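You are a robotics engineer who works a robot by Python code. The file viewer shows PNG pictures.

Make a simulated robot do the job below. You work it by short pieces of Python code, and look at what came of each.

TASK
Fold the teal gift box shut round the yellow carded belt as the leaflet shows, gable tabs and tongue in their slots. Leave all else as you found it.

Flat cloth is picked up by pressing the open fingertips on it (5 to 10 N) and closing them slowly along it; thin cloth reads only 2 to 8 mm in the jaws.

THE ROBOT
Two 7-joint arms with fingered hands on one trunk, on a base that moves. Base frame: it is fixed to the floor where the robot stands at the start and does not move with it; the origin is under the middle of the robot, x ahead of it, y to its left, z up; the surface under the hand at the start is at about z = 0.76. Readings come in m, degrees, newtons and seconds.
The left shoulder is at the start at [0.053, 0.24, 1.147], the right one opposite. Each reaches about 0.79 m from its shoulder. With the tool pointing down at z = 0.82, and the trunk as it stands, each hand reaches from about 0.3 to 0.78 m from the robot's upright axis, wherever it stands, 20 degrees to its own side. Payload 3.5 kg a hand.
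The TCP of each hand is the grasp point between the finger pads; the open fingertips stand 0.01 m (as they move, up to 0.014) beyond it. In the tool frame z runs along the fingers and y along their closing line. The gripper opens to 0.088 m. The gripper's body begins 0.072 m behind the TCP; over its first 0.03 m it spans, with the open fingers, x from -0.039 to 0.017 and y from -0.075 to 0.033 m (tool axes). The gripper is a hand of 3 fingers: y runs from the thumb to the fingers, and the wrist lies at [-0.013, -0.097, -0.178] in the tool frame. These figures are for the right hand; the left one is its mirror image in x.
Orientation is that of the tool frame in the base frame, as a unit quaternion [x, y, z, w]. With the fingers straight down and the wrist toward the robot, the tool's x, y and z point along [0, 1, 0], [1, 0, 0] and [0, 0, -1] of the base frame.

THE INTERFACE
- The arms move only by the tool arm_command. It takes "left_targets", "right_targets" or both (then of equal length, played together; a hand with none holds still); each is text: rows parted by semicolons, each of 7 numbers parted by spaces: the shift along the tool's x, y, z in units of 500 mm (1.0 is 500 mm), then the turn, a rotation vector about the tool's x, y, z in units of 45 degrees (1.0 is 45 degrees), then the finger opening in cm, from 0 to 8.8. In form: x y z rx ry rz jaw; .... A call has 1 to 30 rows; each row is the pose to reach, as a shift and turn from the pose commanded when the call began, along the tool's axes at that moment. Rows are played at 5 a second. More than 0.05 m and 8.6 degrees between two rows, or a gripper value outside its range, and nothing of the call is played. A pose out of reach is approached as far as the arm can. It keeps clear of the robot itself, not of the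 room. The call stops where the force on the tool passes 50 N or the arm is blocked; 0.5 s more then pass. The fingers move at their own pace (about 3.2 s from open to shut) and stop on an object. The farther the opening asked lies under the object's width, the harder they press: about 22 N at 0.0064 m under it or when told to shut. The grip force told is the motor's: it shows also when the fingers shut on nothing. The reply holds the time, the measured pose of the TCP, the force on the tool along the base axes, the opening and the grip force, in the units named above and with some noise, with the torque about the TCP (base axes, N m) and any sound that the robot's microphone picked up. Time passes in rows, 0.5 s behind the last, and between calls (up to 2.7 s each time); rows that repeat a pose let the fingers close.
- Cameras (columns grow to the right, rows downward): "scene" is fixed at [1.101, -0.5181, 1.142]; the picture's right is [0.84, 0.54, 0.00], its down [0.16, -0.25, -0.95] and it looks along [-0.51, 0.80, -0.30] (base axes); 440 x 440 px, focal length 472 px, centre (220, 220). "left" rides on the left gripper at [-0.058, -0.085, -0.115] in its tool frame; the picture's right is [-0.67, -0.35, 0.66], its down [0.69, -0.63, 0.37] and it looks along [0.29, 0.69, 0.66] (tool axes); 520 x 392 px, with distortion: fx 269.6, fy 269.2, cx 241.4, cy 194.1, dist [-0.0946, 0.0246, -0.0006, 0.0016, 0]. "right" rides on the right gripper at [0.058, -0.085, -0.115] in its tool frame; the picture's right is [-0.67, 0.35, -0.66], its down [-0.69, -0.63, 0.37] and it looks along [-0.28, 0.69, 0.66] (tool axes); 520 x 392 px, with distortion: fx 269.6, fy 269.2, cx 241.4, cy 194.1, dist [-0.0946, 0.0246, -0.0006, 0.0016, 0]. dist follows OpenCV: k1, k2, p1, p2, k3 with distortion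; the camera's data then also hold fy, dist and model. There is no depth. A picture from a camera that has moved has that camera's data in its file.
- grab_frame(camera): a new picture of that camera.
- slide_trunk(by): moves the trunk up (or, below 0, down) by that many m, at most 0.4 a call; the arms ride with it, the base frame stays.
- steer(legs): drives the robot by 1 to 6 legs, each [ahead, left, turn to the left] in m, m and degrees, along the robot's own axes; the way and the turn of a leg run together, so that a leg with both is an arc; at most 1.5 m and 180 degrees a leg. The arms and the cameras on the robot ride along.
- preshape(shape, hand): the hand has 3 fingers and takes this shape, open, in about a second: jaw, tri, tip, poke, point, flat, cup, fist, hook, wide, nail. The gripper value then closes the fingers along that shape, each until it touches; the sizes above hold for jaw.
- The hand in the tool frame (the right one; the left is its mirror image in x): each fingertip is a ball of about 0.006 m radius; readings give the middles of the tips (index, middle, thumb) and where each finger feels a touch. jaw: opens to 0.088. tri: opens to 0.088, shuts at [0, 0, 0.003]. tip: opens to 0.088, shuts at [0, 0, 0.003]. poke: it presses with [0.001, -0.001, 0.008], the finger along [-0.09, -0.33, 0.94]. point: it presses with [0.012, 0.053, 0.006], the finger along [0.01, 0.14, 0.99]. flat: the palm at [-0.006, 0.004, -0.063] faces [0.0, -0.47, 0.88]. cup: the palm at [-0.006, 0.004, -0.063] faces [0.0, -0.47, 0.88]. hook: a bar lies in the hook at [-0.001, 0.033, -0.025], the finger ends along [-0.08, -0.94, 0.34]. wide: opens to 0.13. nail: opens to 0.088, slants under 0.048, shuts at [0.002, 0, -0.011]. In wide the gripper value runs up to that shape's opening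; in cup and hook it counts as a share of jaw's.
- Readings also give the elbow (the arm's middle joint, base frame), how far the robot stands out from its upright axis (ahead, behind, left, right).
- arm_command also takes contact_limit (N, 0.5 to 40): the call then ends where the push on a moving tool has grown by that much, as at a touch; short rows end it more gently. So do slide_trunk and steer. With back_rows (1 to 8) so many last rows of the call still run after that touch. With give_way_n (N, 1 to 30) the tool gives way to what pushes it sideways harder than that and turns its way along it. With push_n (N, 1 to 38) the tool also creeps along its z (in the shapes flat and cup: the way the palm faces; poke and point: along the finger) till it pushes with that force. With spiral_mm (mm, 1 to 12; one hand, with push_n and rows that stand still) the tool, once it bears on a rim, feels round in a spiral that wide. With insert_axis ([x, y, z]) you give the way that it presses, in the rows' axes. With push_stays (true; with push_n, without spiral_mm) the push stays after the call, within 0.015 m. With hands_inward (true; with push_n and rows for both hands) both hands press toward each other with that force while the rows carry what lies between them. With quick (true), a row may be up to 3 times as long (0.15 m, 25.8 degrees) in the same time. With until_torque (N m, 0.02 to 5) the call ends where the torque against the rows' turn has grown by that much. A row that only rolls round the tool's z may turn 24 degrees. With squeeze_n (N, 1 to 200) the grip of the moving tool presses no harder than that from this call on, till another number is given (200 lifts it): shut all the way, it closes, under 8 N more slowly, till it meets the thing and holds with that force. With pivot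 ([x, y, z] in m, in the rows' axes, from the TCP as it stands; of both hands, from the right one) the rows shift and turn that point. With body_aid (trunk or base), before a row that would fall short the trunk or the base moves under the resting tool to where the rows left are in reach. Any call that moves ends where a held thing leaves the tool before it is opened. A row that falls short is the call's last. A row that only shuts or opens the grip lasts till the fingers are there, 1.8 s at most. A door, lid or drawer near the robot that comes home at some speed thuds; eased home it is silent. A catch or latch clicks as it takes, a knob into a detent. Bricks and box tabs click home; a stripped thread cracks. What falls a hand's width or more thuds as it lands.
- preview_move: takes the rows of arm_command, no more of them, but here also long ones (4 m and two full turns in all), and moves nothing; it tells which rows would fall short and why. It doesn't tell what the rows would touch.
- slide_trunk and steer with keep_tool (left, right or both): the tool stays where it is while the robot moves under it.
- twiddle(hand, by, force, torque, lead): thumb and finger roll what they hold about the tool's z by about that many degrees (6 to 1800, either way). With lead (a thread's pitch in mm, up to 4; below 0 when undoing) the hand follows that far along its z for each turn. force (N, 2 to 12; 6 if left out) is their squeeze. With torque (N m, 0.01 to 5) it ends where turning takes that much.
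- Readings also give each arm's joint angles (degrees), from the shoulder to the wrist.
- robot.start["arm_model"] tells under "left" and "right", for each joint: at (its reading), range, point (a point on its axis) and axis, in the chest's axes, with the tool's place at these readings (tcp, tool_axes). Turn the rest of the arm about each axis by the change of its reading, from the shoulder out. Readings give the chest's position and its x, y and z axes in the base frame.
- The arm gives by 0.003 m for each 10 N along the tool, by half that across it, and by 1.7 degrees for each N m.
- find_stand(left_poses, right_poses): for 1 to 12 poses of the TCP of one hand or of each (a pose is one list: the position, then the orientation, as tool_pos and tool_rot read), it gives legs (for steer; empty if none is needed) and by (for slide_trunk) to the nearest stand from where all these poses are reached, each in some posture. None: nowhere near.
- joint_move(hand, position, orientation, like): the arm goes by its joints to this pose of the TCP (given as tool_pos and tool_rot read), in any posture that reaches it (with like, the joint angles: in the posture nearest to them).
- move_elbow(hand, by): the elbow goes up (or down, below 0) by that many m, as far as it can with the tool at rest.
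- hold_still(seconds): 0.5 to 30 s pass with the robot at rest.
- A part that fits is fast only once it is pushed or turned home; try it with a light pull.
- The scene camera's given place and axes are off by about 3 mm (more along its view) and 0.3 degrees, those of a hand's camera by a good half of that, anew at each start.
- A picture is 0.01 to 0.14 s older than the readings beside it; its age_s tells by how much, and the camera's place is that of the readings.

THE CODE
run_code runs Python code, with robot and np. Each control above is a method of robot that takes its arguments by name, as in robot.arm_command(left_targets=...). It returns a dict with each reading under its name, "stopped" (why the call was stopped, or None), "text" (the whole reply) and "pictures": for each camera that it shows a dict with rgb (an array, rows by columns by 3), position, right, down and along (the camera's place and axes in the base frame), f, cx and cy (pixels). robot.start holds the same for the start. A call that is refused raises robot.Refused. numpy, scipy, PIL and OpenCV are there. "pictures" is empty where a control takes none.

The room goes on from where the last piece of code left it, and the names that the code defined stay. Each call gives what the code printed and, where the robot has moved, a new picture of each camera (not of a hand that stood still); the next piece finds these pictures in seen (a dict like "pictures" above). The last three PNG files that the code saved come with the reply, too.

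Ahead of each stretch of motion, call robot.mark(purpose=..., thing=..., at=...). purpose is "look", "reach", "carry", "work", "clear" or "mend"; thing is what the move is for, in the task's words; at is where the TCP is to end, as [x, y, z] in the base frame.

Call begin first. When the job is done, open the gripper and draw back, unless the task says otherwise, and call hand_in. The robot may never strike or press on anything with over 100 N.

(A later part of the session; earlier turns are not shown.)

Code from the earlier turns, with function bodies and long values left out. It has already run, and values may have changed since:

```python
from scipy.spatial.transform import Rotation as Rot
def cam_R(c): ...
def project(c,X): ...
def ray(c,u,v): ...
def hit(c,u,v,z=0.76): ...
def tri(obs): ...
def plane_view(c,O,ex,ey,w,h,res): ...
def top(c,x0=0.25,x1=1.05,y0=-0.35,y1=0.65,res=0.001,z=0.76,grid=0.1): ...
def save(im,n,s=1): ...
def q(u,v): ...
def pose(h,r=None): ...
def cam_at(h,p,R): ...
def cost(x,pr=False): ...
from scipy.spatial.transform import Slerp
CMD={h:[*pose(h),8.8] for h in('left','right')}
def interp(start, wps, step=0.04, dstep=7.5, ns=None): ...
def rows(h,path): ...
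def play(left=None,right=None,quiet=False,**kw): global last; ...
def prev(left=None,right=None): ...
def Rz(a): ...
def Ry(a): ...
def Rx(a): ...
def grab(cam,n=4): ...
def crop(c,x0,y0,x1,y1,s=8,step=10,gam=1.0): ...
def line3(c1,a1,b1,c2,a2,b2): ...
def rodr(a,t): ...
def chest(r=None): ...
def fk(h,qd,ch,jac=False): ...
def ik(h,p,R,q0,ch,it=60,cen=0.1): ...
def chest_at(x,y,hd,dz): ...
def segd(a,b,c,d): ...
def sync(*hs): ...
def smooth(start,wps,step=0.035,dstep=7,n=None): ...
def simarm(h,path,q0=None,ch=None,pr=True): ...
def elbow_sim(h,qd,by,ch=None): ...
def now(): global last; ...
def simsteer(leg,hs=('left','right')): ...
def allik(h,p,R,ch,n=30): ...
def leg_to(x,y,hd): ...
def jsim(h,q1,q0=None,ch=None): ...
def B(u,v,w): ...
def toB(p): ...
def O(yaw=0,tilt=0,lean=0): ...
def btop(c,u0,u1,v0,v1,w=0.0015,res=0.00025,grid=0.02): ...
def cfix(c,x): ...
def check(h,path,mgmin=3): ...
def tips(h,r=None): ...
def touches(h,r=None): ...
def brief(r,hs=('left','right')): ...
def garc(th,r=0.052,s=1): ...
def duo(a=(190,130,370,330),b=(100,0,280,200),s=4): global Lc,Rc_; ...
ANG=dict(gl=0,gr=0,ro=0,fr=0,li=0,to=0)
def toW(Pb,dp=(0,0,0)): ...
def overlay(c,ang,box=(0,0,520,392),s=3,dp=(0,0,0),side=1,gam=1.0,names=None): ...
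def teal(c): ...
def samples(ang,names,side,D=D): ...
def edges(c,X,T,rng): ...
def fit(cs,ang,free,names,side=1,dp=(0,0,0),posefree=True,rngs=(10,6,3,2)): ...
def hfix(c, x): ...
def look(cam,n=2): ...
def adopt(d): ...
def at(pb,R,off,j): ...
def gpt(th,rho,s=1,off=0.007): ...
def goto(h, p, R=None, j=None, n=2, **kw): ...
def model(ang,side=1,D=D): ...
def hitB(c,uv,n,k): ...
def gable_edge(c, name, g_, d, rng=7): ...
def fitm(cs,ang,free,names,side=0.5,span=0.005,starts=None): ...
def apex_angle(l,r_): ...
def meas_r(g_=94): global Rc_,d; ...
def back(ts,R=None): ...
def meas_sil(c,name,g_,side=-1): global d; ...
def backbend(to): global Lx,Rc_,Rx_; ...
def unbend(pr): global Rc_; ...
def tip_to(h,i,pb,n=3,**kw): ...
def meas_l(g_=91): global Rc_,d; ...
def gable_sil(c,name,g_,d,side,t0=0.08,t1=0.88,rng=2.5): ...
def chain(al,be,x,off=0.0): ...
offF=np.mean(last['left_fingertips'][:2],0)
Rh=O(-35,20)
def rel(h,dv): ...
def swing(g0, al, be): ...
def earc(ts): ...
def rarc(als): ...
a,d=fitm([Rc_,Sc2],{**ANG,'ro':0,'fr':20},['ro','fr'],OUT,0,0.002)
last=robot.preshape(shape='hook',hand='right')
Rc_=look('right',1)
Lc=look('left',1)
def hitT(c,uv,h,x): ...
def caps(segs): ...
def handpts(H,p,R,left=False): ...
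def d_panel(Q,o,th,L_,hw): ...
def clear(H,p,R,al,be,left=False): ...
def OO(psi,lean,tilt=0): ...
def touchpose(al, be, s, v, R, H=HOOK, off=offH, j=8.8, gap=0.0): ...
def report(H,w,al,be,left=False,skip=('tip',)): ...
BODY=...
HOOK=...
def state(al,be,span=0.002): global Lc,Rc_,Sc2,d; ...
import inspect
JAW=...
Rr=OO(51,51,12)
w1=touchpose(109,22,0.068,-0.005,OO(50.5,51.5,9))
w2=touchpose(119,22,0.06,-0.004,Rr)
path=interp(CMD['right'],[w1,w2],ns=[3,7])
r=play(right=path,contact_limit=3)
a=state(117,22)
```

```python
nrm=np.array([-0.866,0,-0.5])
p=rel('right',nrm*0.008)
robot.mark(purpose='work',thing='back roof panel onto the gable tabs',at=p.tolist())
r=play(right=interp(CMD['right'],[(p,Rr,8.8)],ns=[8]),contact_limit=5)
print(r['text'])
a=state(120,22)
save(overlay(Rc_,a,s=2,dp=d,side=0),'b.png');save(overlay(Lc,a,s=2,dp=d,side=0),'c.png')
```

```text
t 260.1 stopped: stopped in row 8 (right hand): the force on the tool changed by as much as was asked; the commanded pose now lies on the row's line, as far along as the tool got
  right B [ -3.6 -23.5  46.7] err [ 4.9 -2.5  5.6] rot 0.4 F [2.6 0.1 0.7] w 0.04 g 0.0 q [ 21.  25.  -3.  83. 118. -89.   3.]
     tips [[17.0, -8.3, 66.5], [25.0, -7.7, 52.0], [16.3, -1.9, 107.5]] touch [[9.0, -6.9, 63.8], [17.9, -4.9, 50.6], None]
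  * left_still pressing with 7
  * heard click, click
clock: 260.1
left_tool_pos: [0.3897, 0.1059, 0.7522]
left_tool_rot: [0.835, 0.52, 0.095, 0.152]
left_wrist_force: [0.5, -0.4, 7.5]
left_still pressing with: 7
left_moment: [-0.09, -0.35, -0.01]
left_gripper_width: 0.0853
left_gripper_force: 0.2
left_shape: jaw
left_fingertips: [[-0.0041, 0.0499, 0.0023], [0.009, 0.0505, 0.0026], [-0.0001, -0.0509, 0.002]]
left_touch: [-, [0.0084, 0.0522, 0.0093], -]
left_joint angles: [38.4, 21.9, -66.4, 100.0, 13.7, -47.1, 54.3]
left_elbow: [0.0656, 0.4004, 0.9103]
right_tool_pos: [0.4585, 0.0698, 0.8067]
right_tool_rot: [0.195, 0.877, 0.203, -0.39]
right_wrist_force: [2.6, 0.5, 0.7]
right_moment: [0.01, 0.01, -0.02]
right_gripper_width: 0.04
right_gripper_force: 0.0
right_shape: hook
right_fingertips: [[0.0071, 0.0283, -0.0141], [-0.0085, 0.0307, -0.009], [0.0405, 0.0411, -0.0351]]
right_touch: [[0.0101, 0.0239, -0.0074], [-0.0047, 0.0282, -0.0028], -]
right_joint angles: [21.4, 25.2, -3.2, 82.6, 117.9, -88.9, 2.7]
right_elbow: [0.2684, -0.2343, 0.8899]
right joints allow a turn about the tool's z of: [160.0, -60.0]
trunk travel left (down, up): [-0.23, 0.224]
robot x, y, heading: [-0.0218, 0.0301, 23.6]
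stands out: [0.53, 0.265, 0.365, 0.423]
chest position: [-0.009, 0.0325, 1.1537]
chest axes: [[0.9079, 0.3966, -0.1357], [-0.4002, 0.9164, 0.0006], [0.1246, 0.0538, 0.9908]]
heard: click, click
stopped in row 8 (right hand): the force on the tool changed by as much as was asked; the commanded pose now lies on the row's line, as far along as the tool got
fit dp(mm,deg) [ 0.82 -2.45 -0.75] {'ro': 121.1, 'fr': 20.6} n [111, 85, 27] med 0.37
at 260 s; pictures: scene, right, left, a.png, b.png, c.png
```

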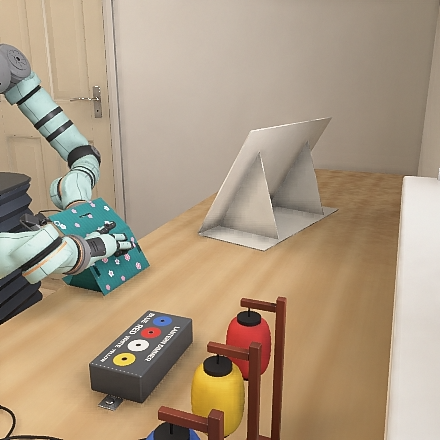

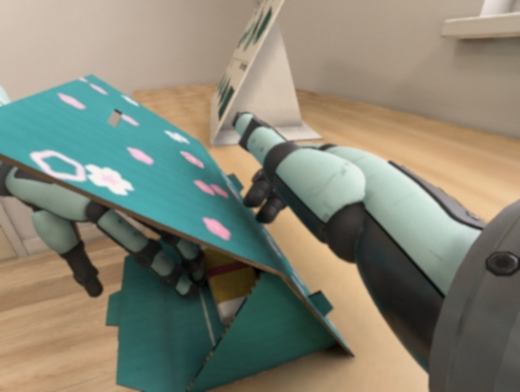

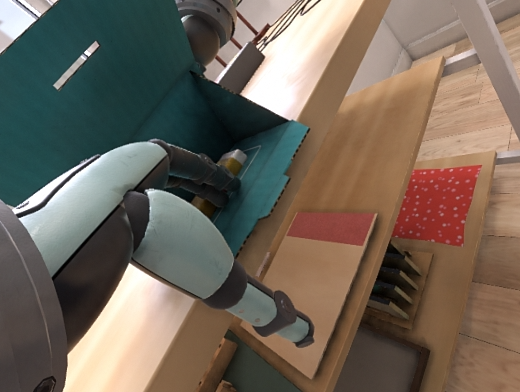

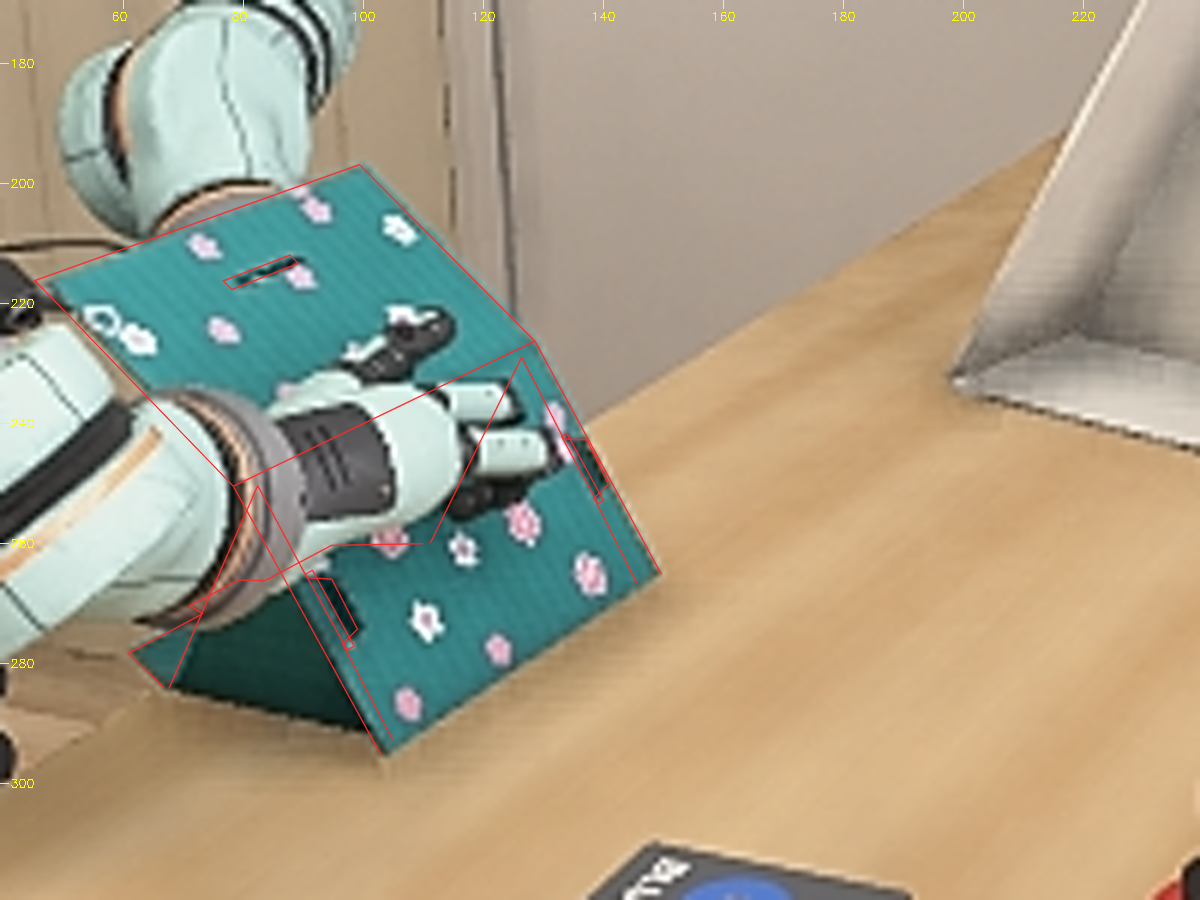

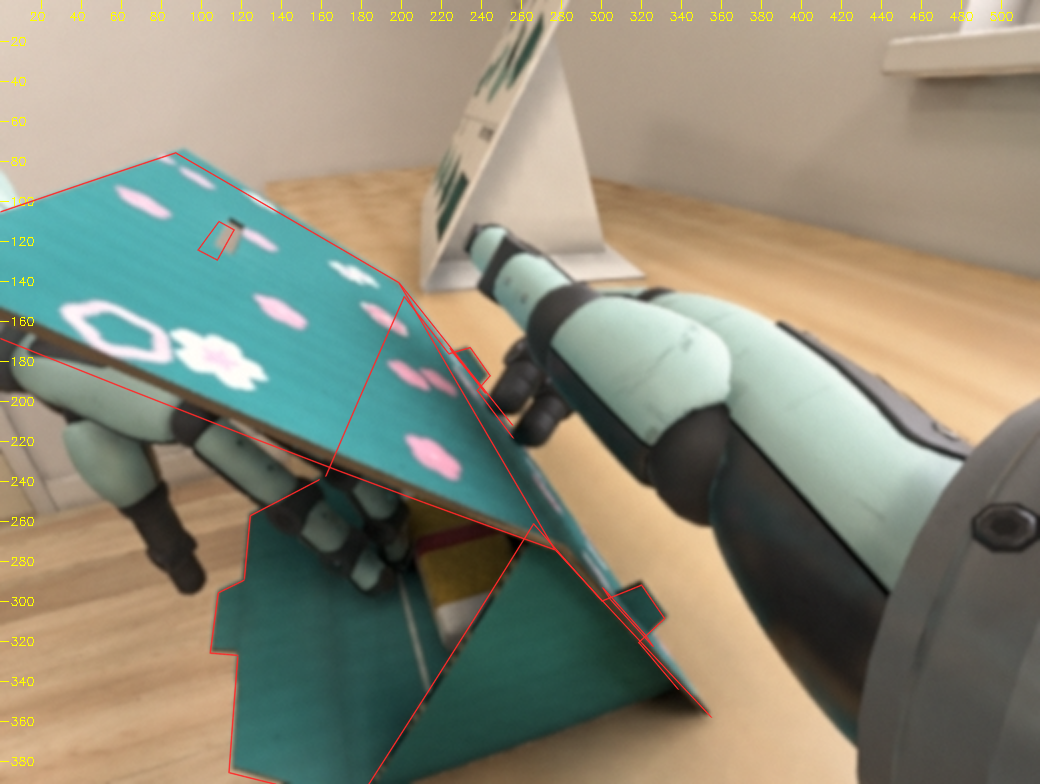

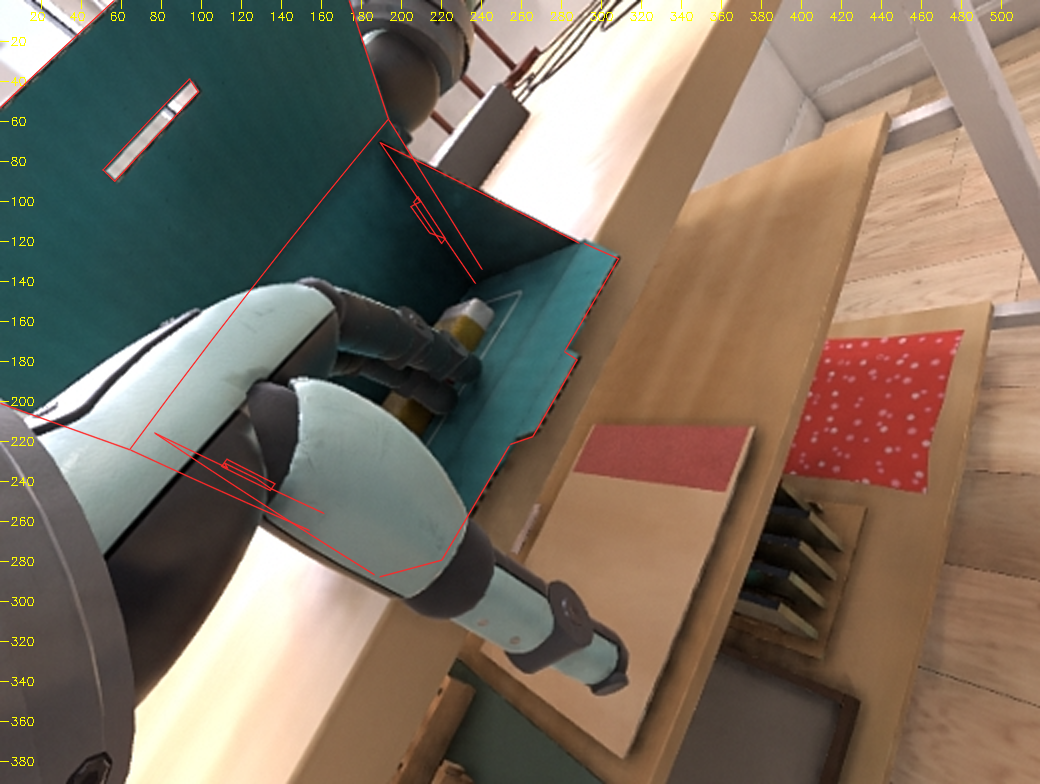

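```python
adopt((0.0008,-0.0025,-0.55));ANG.update(ro=120.5,fr=21,gl=90)
brief(last)
offT=np.array([0,-0.05,0.001])
def thumb_at(pb,R,j): return at(pb,R,np.array([0,-(0.0065+j/200*0.99),0.002]),j)
for be in (21,35,45,55,65): report(JAW,(pose('left')[0],pose('left')[1],8.8),120.5,be,left=True)
for ori in [(0,0,20),(0,0,35),(10,0,25),(15,0,30),(0,10,30)]:
    Rg=O(*ori);print(ori)
    c_=chain(120.5,21,0.048,0.028);wA=thumb_at((c_[0],-0.035,c_[1]),Rg,8.8)
    w0=(rel('right',[0.016,-0.004,0.014]),Rr,8.8)
    wm=(B(0.03,-0.035,0.105),Slerp([0,1],Rot.concatenate([Rr,Rg]))(0.35),8.8)
    path=smooth(CMD['right'],[w0,wm,wA])
    ws=[]
    for be,j in((21,8.8),(45,8.8),(60,8.4),(80,7.4),(100,6.2),(118,5)):
        c_=chain(120.5,be,0.044,0.0075);ws.append(thumb_at((c_[0],-0.035,c_[1]),Rg,j))
    check('right',path);check('right',path+interp(wA,ws))
    print(' min clear',[round(min(v.min() for v in clear(HOOK,w[0],w[1],120.5,21).values())*1000) for w in path])
    print(' cam',(toB(ws[-1][0]+Rg.apply([0.058,-0.085,-0.115]))*1000).round())
```

```text
t 260.1 stopped: stopped in row 8 (right hand): the force on the tool changed by as much as was asked; the commanded pose now lies on the row's line, as far along as the tool got
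  left B [-67.7  23.8  -7.8] err [ 0.7 -0.5  1.5] rot 0.2 F [ 0.4 -0.5  7.5] w 0.0853 g 0.2 q [ 38.  22. -66. 100.  14. -47.  54.]
     tips [[-30.4, -6.0, 7.6], [-22.6, 4.5, 7.6], [-106.8, 49.7, -27.6]] touch [None, [-19.6, 1.8, 1.9], None]
  right B [ -4.2 -21.   46.7] err [0. 0. 0.] rot 0.0 F [2.6 0.2 0.7] w 0.04 g 0.0 q [ 21.  25.  -3.  83. 118. -89.   3.]
     tips [[16.3, -5.6, 66.5], [24.2, -4.9, 52.0], [15.5, 0.8, 107.5]] touch [[8.3, -4.3, 63.8], [17.2, -2.2, 50.6], None]
  * left_still pressing with 7
  * heard click, click
al 120 be 21 [-68.  24.  -8.]  panel 35(fing) gable 39(ttip) table 1(tip) dimmer 249(tip)
al 120 be 35 [-68.  24.  -8.]  panel 26(fing) gable 39(ttip) table 1(tip) dimmer 249(tip)
al 120 be 45 [-68.  24.  -8.]  panel 13(palm) gable 39(ttip) table 1(tip) dimmer 249(tip)
al 120 be 55 [-68.  24.  -8.]  panel -2(palm) gable 39(ttip) table 1(tip) dimmer 249(tip)
al 120 be 65 [-68.  24.  -8.]  panel -15(palm) gable 39(ttip) table 1(tip) dimmer 249(tip)
(0, 0, 20)
  sim right: err 0.0000 margin 20 leaf 0.320 q [  26.   31.  -16.  124.   56. -109.   95.] elbow [ 0.297 -0.247  0.91 ] min wrist z 0.899
  sim right: err 0.0000 margin 19 leaf 0.320 q [ 16.  31. -24. 120.  39. -90.  89.] elbow [ 0.248 -0.271  0.891] min wrist z 0.899
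 min clear [19, 34, 48, 58, 63, 67, 70, 73, 76, 77, 78]
 cam [-83. -21. 176.]
(0, 0, 35)
  sim right: err 0.0000 margin 20 leaf 0.320 q [ 18.  28.  -8. 124.  55. -90.  84.] elbow [ 0.255 -0.259  0.89 ] min wrist z 0.899
  sim right: err 0.0000 margin 20 leaf 0.320 q [  7.  25. -13. 119.  41. -72.  74.] elbow [ 0.195 -0.271  0.872] min wrist z 0.899
 min clear [19, 35, 50, 60, 65, 68, 72, 74, 75, 76]
 cam [-83. -55. 175.]
(10, 0, 25)
  sim right: err 0.0000 margin 20 leaf 0.319 q [ 22.  31. -12. 124.  56. -94.  78.] elbow [ 0.28  -0.256  0.902] min wrist z 0.9
  sim right: err 0.0000 margin 19 leaf 0.319 q [ 11.  28. -17. 120.  41. -76.  69.] elbow [ 0.222 -0.275  0.881] min wrist z 0.9
 min clear [20, 38, 53, 62, 68, 73, 77, 80, 81]
 cam [-92. -41. 172.]
(15, 0, 30)
  sim right: err 0.0000 margin 21 leaf 0.316 q [ 19.  29.  -9. 123.  57. -86.  68.] elbow [ 0.263 -0.259  0.894] min wrist z 0.9
  sim right: err 0.0000 margin 20 leaf 0.316 q [  8.  26. -13. 118.  45. -68.  56.] elbow [ 0.201 -0.273  0.874] min wrist z 0.9
 min clear [20, 40, 57, 65, 72, 77, 82, 84]
 cam [-96. -57. 168.]
(0, 10, 30)
  sim right: err 0.0000 margin 15 leaf 0.320 q [ 15.  18.  -8. 129.  38. -93.  80.] elbow [ 0.221 -0.224  0.867] min wrist z 0.899
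  sim right: err 0.0000 margin 15 leaf 0.320 q [  3.  19. -15. 123.  23. -71.  75.] elbow [ 0.164 -0.253  0.86 ] min wrist z 0.899
 min clear [19, 34, 48, 59, 64, 69, 73, 77, 80, 82, 80]
 cam [-103.  -38.  167.]
at 260 s; pictures: none, as the robot has not moved
```

```python
def sim2d(wps,ratio,mu,ex,ey,gam=28,rho=6.5,th0=0,ph0=0,ds=0.02,rec=False):
    # mm, origin at the flat tongue crease (inner face); vectorised over the parameter arrays
    L,T,tk=28.3,8.5,1.2;N=len(ratio)
    th=np.full(N,np.radians(th0));ph=np.full(N,np.radians(ph0));thm=th*1.85;phm=ph*1.85;ft=np.zeros((N,2));phmax=ph.copy();thmax=th.copy()
    wps=np.array(wps,float);sh=np.array([-np.cos(np.radians(gam)),np.sin(np.radians(gam))]);out=[];Fm=np.zeros(N)
    kt=4.0;kl=kt*ratio;kc=3.0;H=np.array([L,0.]);S=np.linspace(0,1,15);ar=np.arange(N);cp=wps[0];dth=dph=np.zeros(N)
    for a_,b_ in zip(wps[:-1],wps[1:]):
        for c0 in np.linspace(a_,b_,int(np.linalg.norm(b_-a_)/ds)+1):
            c=c0+np.c_[ex,ey];dc=c0-cp;cp=c0
            K=H+L*np.c_[-np.cos(th),np.sin(th)];ps=th+ph;Ml=np.zeros(N);Mt=np.zeros(N)
            for i,(o,an,s0,s1) in enumerate(((H+0*K,th,L-14,L-.5),(K,ps,.5,T-.5))):
                e=np.c_[-np.cos(an),np.sin(an)];nn=np.c_[np.sin(an),np.cos(an)]
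                P=o[:,None]+e[:,None]*(s0+(s1-s0)*S)[None,:,None]-nn[:,None]*tk/2
                q=P-c[:,None];q=q-np.maximum(0,q@sh)[...,None]*sh;dd=np.linalg.norm(q,axis=2);k=dd.argmin(1)
                P=P[ar,k];n_=q[ar,k]/dd[ar,k][:,None];fn=kc*np.maximum(0,rho+tk/2-dd[ar,k]);t_=np.c_[-n_[:,1],n_[:,0]]
                Jl=np.c_[(P-H)[:,1],-(P-H)[:,0]];Jt=np.c_[(P-K)[:,1],-(P-K)[:,0]]*i
                ft[:,i]=np.clip(ft[:,i]+kc*((dc-Jl*dth[:,None]-Jt*dph[:,None])*t_).sum(1),-mu*fn,mu*fn)
                F=n_*fn[:,None]+t_*ft[:,i:i+1];Ml+=(F*Jl).sum(1);Mt+=(F*Jt).sum(1);Fm=np.maximum(Fm,np.linalg.norm(F,axis=1))
            Ml+=-kl*(th-0.5*thm)+1500*np.maximum(0,-th);Mt+=-kt*(ph-0.5*phm)+100*np.maximum(0,-ph-0.1)-100*np.maximum(0,ph-3.0)
            Ml=np.sign(Ml)*np.maximum(0,np.abs(Ml)-0.17*kl);Mt=np.sign(Mt)*np.maximum(0,np.abs(Mt)-0.17*kt)
            dth=(Ml-Mt)/(3*kc*L*L);dph=Mt/(3*kc*T*T)-dth*(Mt!=0);dth=np.where(Ml==0,0,dth)
            th=th+dth;ph=ph+dph;thm=np.maximum(thm,th);phm=np.maximum(phm,ph);phmax=np.maximum(phmax,ph);thmax=np.maximum(thmax,th)
        out.append(np.degrees([th,ph]))
    return np.degrees(phmax),np.degrees(thmax),np.array(out),Fm
import itertools,time
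G=np.array(list(itertools.product((1.5,4.2,8),(0.4,0.8,1.3),(-2,0,2),(-2,0,2))))
t0=time.time()
for wps in ([(-9,-9),(-9,14),(-3,14),(3,12),(6,8)],[(-9,-9),(-9,17),(-3,17),(3,14),(6,8)],[(-7,-9),(-7,10),(-6,19),(0,19),(5,14),(6,8)],[(-7,-9),(-7,10),(-4,22),(3,22),(7,15),(6,8)]):
    pm,tm,o,Fm=sim2d(wps,*G.T)
    print(wps,(pm>150).reshape(3,3,9).sum(2).tolist(),time.time()-t0);print(o[:,:,40].round().tolist())
```

```text
[(-9, -9), (-9, 14), (-3, 14), (3, 12), (6, 8)] [[0, 0, 1], [1, 4, 4], [7, 7, 7]] 0.6404697895050049
[[25.0, 23.0], [27.0, 60.0], [41.0, 43.0], [39.0, 43.0]]
[(-9, -9), (-9, 17), (-3, 17), (3, 14), (6, 8)] [[1, 1, 2], [4, 7, 7], [7, 7, 8]] 1.3661746978759766
[[27.0, 25.0], [27.0, 78.0], [11.0, 149.0], [-1.0, 173.0]]
[(-7, -9), (-7, 10), (-6, 19), (0, 19), (5, 14), (6, 8)] [[0, 0, 1], [3, 4, 4], [7, 7, 7]] 2.107375383377075
[[25.0, 15.0], [34.0, 25.0], [35.0, 76.0], [47.0, 55.0], [41.0, 53.0]]
[(-7, -9), (-7, 10), (-4, 22), (3, 22), (7, 15), (6, 8)] [[0, 0, 1], [3, 5, 4], [6, 6, 6]] 2.9447832107543945
[[25.0, 15.0], [39.0, 27.0], [41.0, 84.0], [14.0, 159.0], [-1.0, 172.0]]
at 260 s; pictures: none, as the robot has not moved
```

```python
src=inspect.getsource(sim2d).replace('def sim2d','def sim2v').replace('int(np.linalg.norm(b_-a_)/ds)+1','int(np.linalg.norm(b_-a_,axis=-1).max()/ds)+1').replace('np.linspace(0,1,15)','np.linspace(0,1,8)')
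exec(src)
G2=np.array([(ra,mu,ex,ey) for ra,mu in((1.5,1.0),(4.2,0.5),(4.2,1.0)) for ex,ey in((0,0),(-2,-2),(2,-2),(-2,2),(2,2))])
rng=np.random.default_rng(0);t0=time.time()
m=np.array([[-9,8],[-11,16],[-5,18],[2,15]],float);sd=np.full(m.shape,2.5)
for it in range(6):
    C=m+sd*rng.standard_normal((60,)+m.shape)
    W=np.concatenate([np.stack([C[:,0,0],np.full(60,-9.)],1)[:,None],C,np.tile([[[6,8.]]],(60,1,1))],1)
    W=np.repeat(W,len(G2),0).transpose(1,0,2)
    pm,tm,o,Fm=sim2v(W,*np.tile(G2,(60,1)).T,ds=0.04)
    sc=(pm>150).reshape(60,-1).sum(1);i=np.argsort(-sc)[:12];m=C[i].mean(0);sd=C[i].std(0)+0.3
    print(it,sc[i],m.round(1).tolist(),round(time.time()-t0))
pm,tm,o,Fm=sim2d([(m[0,0],-9)]+m.tolist()+[(6,8)],*G.T);print((pm>150).reshape(3,3,9).sum(2).tolist(),o[:,:,40].round().tolist(),Fm.max())
```

```text
0 [15 13 13 13 13 13 13 12 12 12 12 12] [[-7.3, 8.2], [-12.6, 17.7], [-6.3, 18.0], [1.3, 14.7]] 3
1 [15 15 14 14 14 14 14 14 13 13 13 13] [[-7.2, 8.0], [-13.6, 18.7], [-5.6, 18.5], [1.0, 14.4]] 5
2 [15 15 15 15 15 15 15 15 14 14 14 14] [[-6.5, 7.2], [-14.6, 19.3], [-6.5, 17.5], [0.2, 14.6]] 8
3 [15 15 15 15 15 15 15 15 15 15 15 15] [[-6.0, 7.2], [-15.3, 18.8], [-6.0, 17.2], [-0.6, 14.7]] 11
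4 [15 15 15 15 15 15 15 15 15 15 15 15] [[-5.8, 6.8], [-16.0, 18.4], [-7.2, 17.1], [-5.6, 15.1]] 15
5 [15 15 15 15 15 15 15 15 15 15 15 15] [[-5.9, 7.0], [-16.7, 20.1], [-7.1, 17.1], [-5.2, 14.3]] 18
[[7, 9, 9], [9, 9, 9], [9, 9, 9]] [[22.0, 15.0], [22.0, 16.0], [13.0, 69.0], [6.0, 93.0], [-1.0, 173.0]] 10.180126881458962
at 260 s; pictures: none, as the robot has not moved
```

```python
Rg=O(0,0,22);VG=-0.02
c_=chain(120.5,21,0.047,0.026);wA=thumb_at((c_[0],VG,c_[1]),Rg,8.8)
w0=(rel('right',[0.016,-0.002,0.014]),Rr,8.8)
wm=(B(0.028,-0.025,0.10),Slerp([0,1],Rot.concatenate([Rr,Rg]))(0.35),8.8)
path=smooth(CMD['right'],[w0,wm,wA])
if check('right',path):
    robot.mark(purpose='reach',thing='front panel of the teal gift box',at=wA[0].tolist())
    r=play(right=path)
    if not r['stopped']:
        last=robot.preshape(shape='jaw',hand='right');brief(last)
a=state(120,21)
save(overlay(Rc_,a,s=2,dp=d,side=0),'b.png');save(overlay(Lc,a,s=2,dp=d,side=0),'c.png')
```

```text
sim right: err 0.0000 margin 21 leaf 0.312 q [  26.   28.  -16.  123.   53. -107.   94.] elbow [ 0.291 -0.233  0.902] min wrist z 0.9
t 262.5 stopped: None
  right B [ 28.9 -19.3 128.9] err [-0.6  1.5 -2. ] rot 0.4 F [-0.5  0.7 -0.9] w 0.04 g 0.2 q [  25.   27.  -16.  123.   52. -107.   93.]
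     tips [[57.2, -18.2, 144.7], [59.6, -30.7, 134.1], [70.1, 4.7, 176.8]] touch [None, None, None]
  * left_still pressing with 7
t 263.4 stopped: None
  left B [-67.8  24.   -7.8] err [ 0.6 -0.3  1.5] rot 0.2 F [ 0.4 -0.1  7.6] w 0.0855 g 0.0 q [ 38.  22. -66. 100.  14. -47.  54.]
     tips [[-30.6, -5.8, 7.6], [-22.8, 4.7, 7.6], [-106.9, 49.9, -27.6]] touch [None, [-19.8, 2.4, 2.6], None]
  right B [ 28.8 -19.6 128.6] err [-0.8  1.2 -2.3] rot 0.3 F [-0.5 -0.4 -1.1] w 0.0816 g 0.0 q [  25.   27.  -16.  123.   53. -107.   93.]
     tips [[75.4, -14.1, 127.6], [77.3, -26.4, 121.9], [-16.7, -10.7, 129.2]] touch [None, None, None]
  * left_still pressing with 7
fit dp(mm,deg) [ 0.59 -0.2   0.09] {'ro': 121.0, 'fr': 20.8} n [54, 111, 32] med 0.29
at 264 s; pictures: scene, right, a.png, b.png, c.png
```

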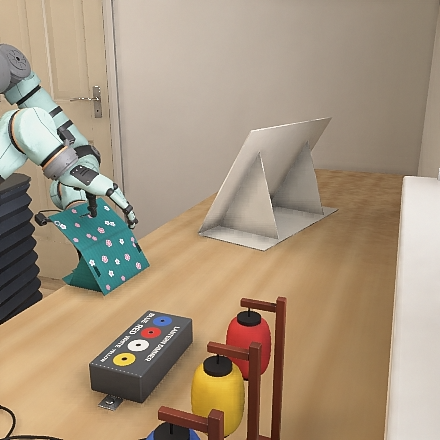

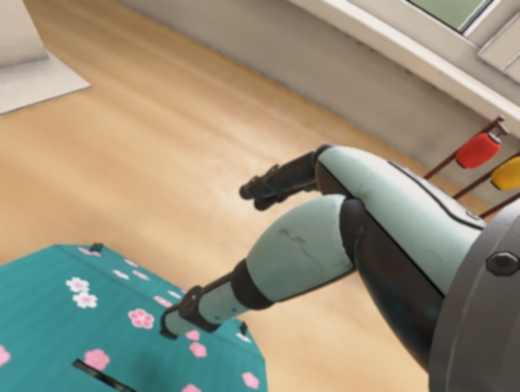

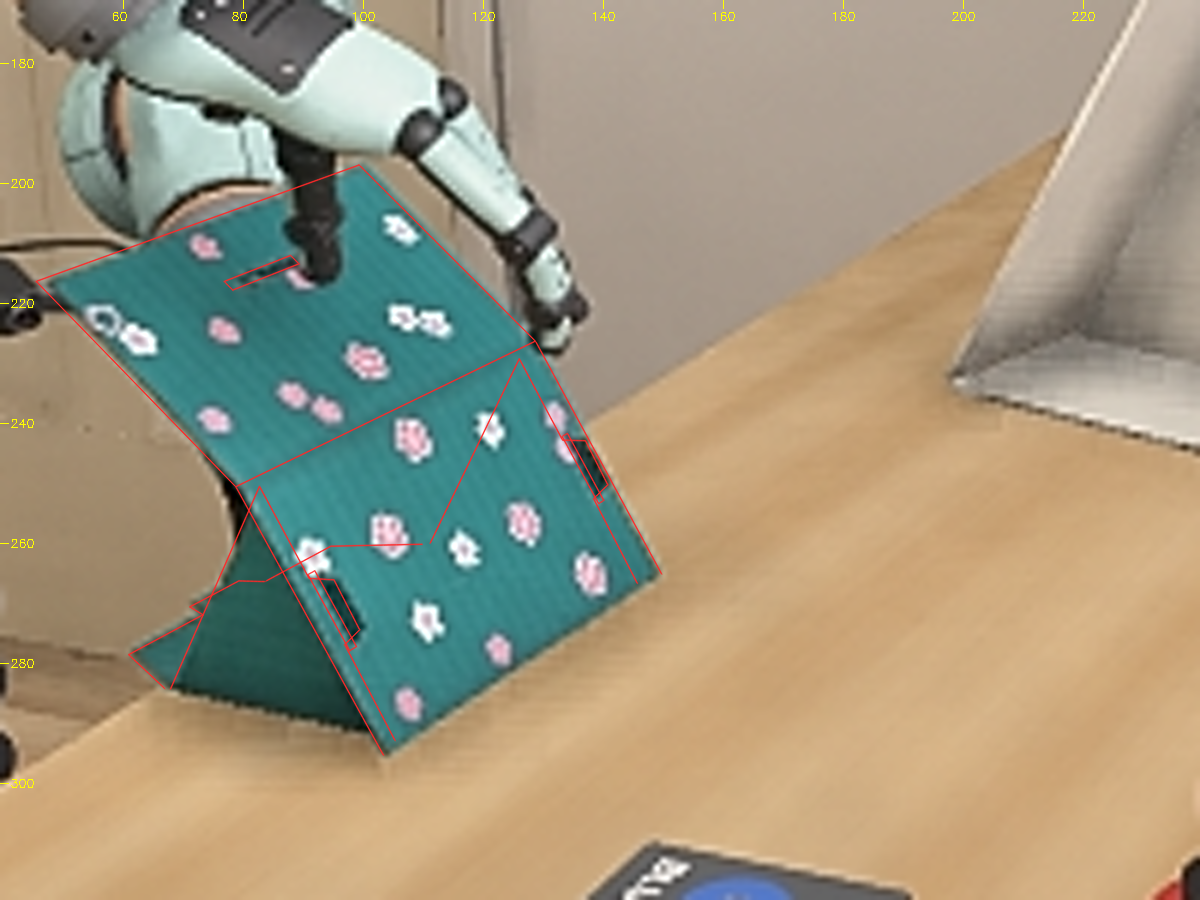

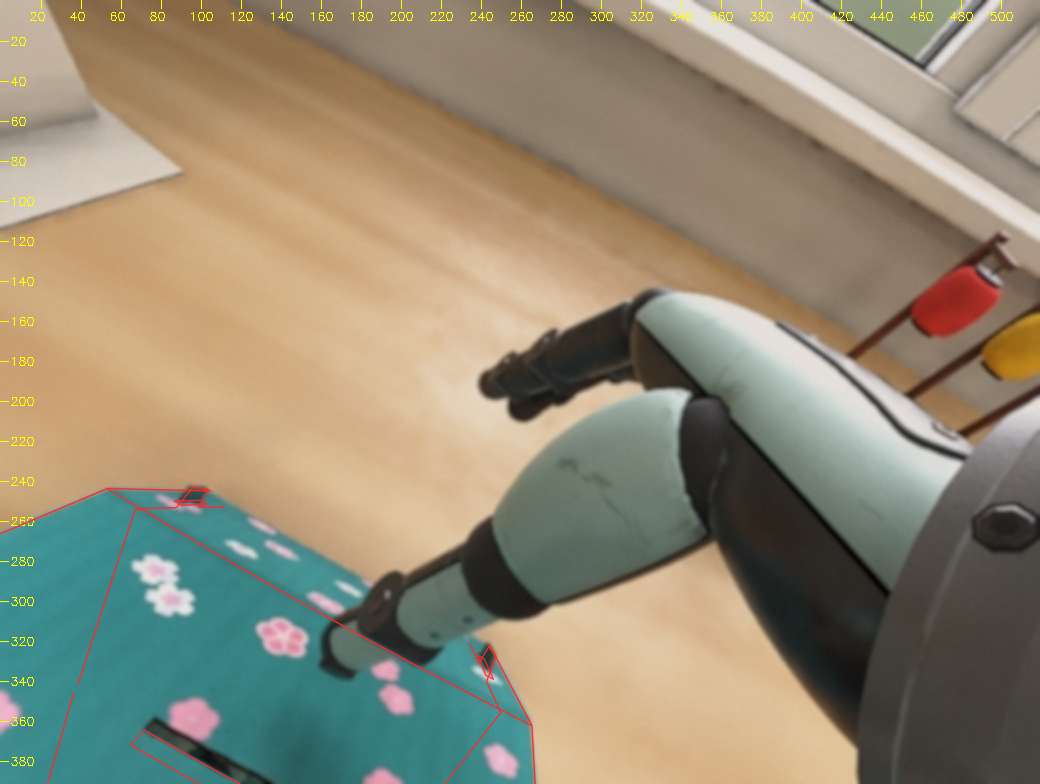

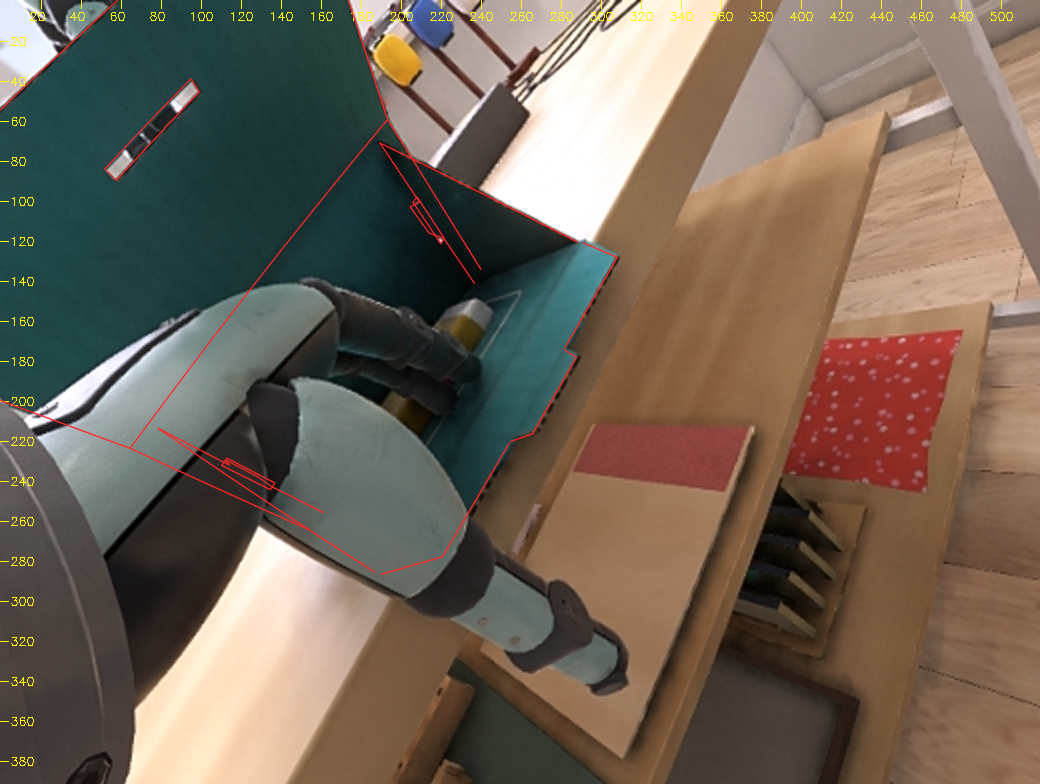

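```python
def tw(be,x,j,off=0.0075):
    c_=chain(120.7,be,x,off);return thumb_at((c_[0],VG,c_[1]),Rg,j)
path=smooth(CMD['right'],[tw(21,0.046,8.8),tw(31,0.046,8.8),tw(39,0.046,8.8)],n=6)
robot.mark(purpose='work',thing='front panel of the teal gift box',at=path[-1][0].tolist())
r=play(right=path);brief(r,['left'])
offP=np.array([0.0025,0.089,-0.016])
Rl=O(-20,0)
wl=at((-0.108,0,0.006),Rl,offP,8.8)
pl=smooth(CMD['left'],[(rel('left',[-0.002,0.001,0.013]),Rh,8.8),(rel('left',[-0.03,0.006,0.016]),Rh,8.8),at((-0.105,0.008,0.018),O(-30,12),offF,8.8),wl],step=0.025)
ok=check('left',pl);prev(left=pl)
for w in pl: report(JAW,w,120.7,40,left=True)
a=state(121,39)
save(overlay(Lc,a,s=2,dp=d,side=0),'c.png')
```

```text
t 265.1 stopped: None
  right B [  9.5 -18.  102.5] err [ 0.2  2.7 -1.6] rot 0.3 F [ 0.  -0.5  0.9] w 0.0823 g 0.0 q [  21.   27.  -18.  125.   47. -103.   92.]
     tips [[58.1, -11.9, 101.6], [60.0, -24.5, 96.0], [-41.2, -17.4, 102.3]] touch [None, None, [-46.7, -21.4, 95.5]]
  * left_still pressing with 7
t 265.1 stopped: None
  left B [-68.2  24.   -7.7] err [ 0.2 -0.2  1.6] rot 0.2 F [-1.2 -1.   7.1] w 0.0853 g 0.1 q [ 38.  22. -66. 100.  14. -47.  54.]
     tips [[-31.0, -5.7, 7.7], [-21.9, 4.4, 6.4], [-107.3, 50.0, -27.5]] touch [None, [-19.6, 2.9, 0.9], None]
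  * left_still pressing with 7
  sim left: err 0.0000 margin 26 leaf 0.289 q [ 24.  15. -65. 117.  26. -95.  69.] elbow [0.003 0.35  0.867] min wrist z 0.897
every row is in reach
left fingertips at the last pose, as now bent (base frame): [[0.313, 0.079, 0.746], [0.316, 0.093, 0.744], [0.216, 0.106, 0.748]]
al 121 be 40 [-70.  25.   3.]  panel 10(palm) gable 45(fing) table 12(tip) dimmer 252(tip)
al 121 be 40 [-89.  29.   6.]  panel 14(fing) gable 50(tip) table 14(tip) dimmer 269(tip)
al 121 be 40 [-113.   31.    8.]  panel 23(fing) gable 56(tip) table 17(tip) dimmer 291(tip)
al 121 be 40 [-137.   31.   10.]  panel 36(fing) gable 66(tip) table 32(tip) dimmer 310(tip)
al 121 be 40 [-157.   30.    9.]  panel 49(fing) gable 76(tip) table 48(tip) dimmer 326(fing)
al 121 be 40 [-176.   29.    2.]  panel 66(fing) gable 82(tip) table 62(tip) dimmer 339(fing)
al 121 be 40 [-192.   28.  -10.]  panel 84(fing) gable 86(tip) table 73(fing) dimmer 351(fing)
fit dp(mm,deg) [ 0.4  -0.13  0.48] {'ro': 121.4, 'fr': 40.1} n [43, 81, 40] med 0.39
at 265 s; pictures: scene, right, a.png, c.png
```

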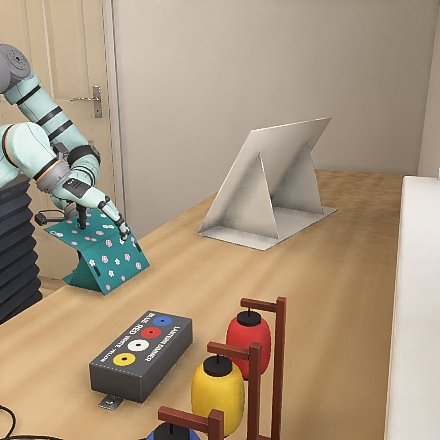

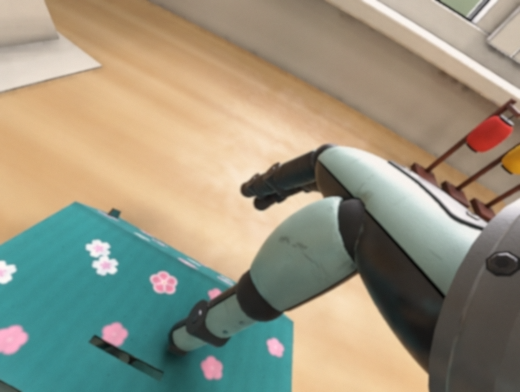

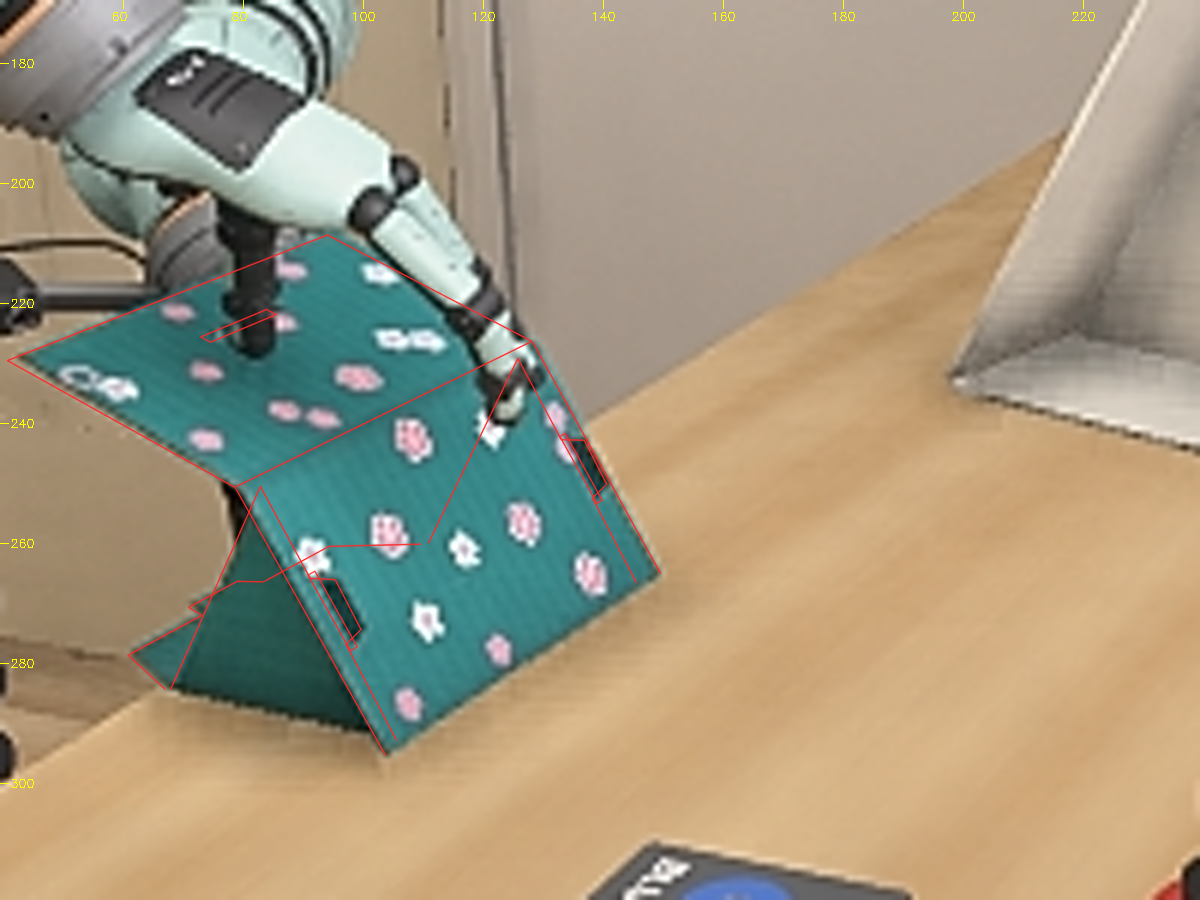

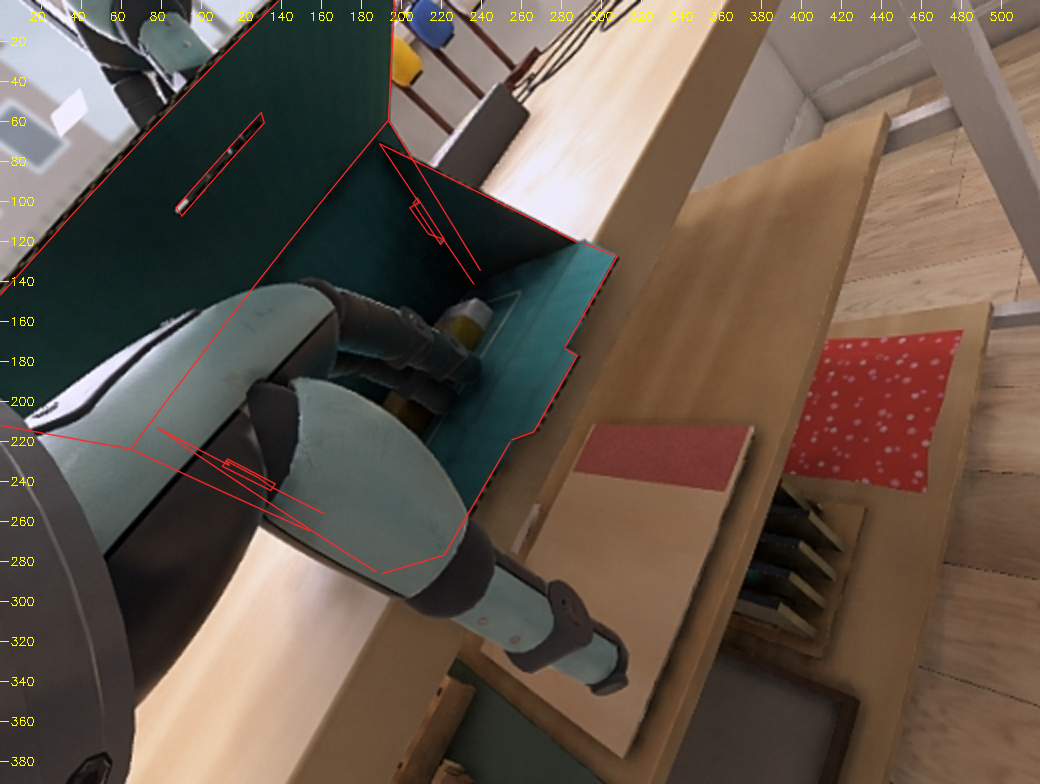

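```python
up=interp(CMD['left'],[(rel('left',[0,0,0.008]),Rh,8.8),(rel('left',[-0.002,0.001,0.015]),Rh,8.8)],ns=[1,1])
pl=up+smooth(up[-1],[(rel('left',[-0.012,0.003,0.018]),Rh,8.8),(rel('left',[-0.035,0.006,0.019]),Rh,8.8),at((-0.105,0.008,0.021),O(-30,12),offF,8.8),wl],step=0.025)
robot.mark(purpose='clear',thing='floor panel of the teal gift box',at=wl[0].tolist())
r=play(left=pl)
if not r['stopped']:
    robot.mark(purpose='reach',thing='tongue of the teal gift box',at=wl[0].tolist())
    last=robot.preshape(shape='flat',hand='left');brief(last)
a=state(121,40)
save(overlay(Lc,a,s=2,dp=d,side=0),'c.png');print(last['left_fingertips'])
```

```text
t 267.4 stopped: None
  left B [-192.8   28.   -10.4] err [-0.3 -0.1 -0.4] rot 0.9 F [-0.2 -0.4  0.8] w 0.0853 g 0.1 q [ 24.  15. -65. 117.  27. -97.  70.]
     tips [[-147.5, 6.8, -13.3], [-141.6, 19.0, -15.1], [-240.6, 45.6, -11.8]] touch [None, None, None]
t 268.5 stopped: None
  left B [-192.6   27.8  -10.3] err [-0.1 -0.2 -0.3] rot 0.9 F [-0.6  0.2  0.2] w 0.0805 g 0.1 q [ 24.  15. -65. 117.  27. -97.  70.]
     tips [[-123.1, -8.4, 5.6], [-109.6, 7.0, 2.0], [-164.9, -25.0, 27.1]] touch [None, None, None]
  right B [  9.9 -17.9 102.7] err [ 0.6  2.9 -1.4] rot 0.3 F [-0.1 -0.4  0.6] w 0.0771 g 0.1 q [  21.   27.  -18.  125.   47. -103.   92.]
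     tips [[58.6, -11.7, 101.8], [60.4, -24.4, 96.2], [-33.9, -15.8, 100.7]] touch [None, None, [-38.4, -18.4, 93.1]]
fit dp(mm,deg) [1.27 0.54 1.07] {'ro': 122.3, 'fr': 36.2} n [41, 79, 54] med 0.37
[[-0.0097, 0.0776, -0.0168], [0.0094, 0.0849, -0.0131], [-0.0396, 0.044, -0.0382]]
at 270 s; pictures: scene, right, left, a.png, c.png
```

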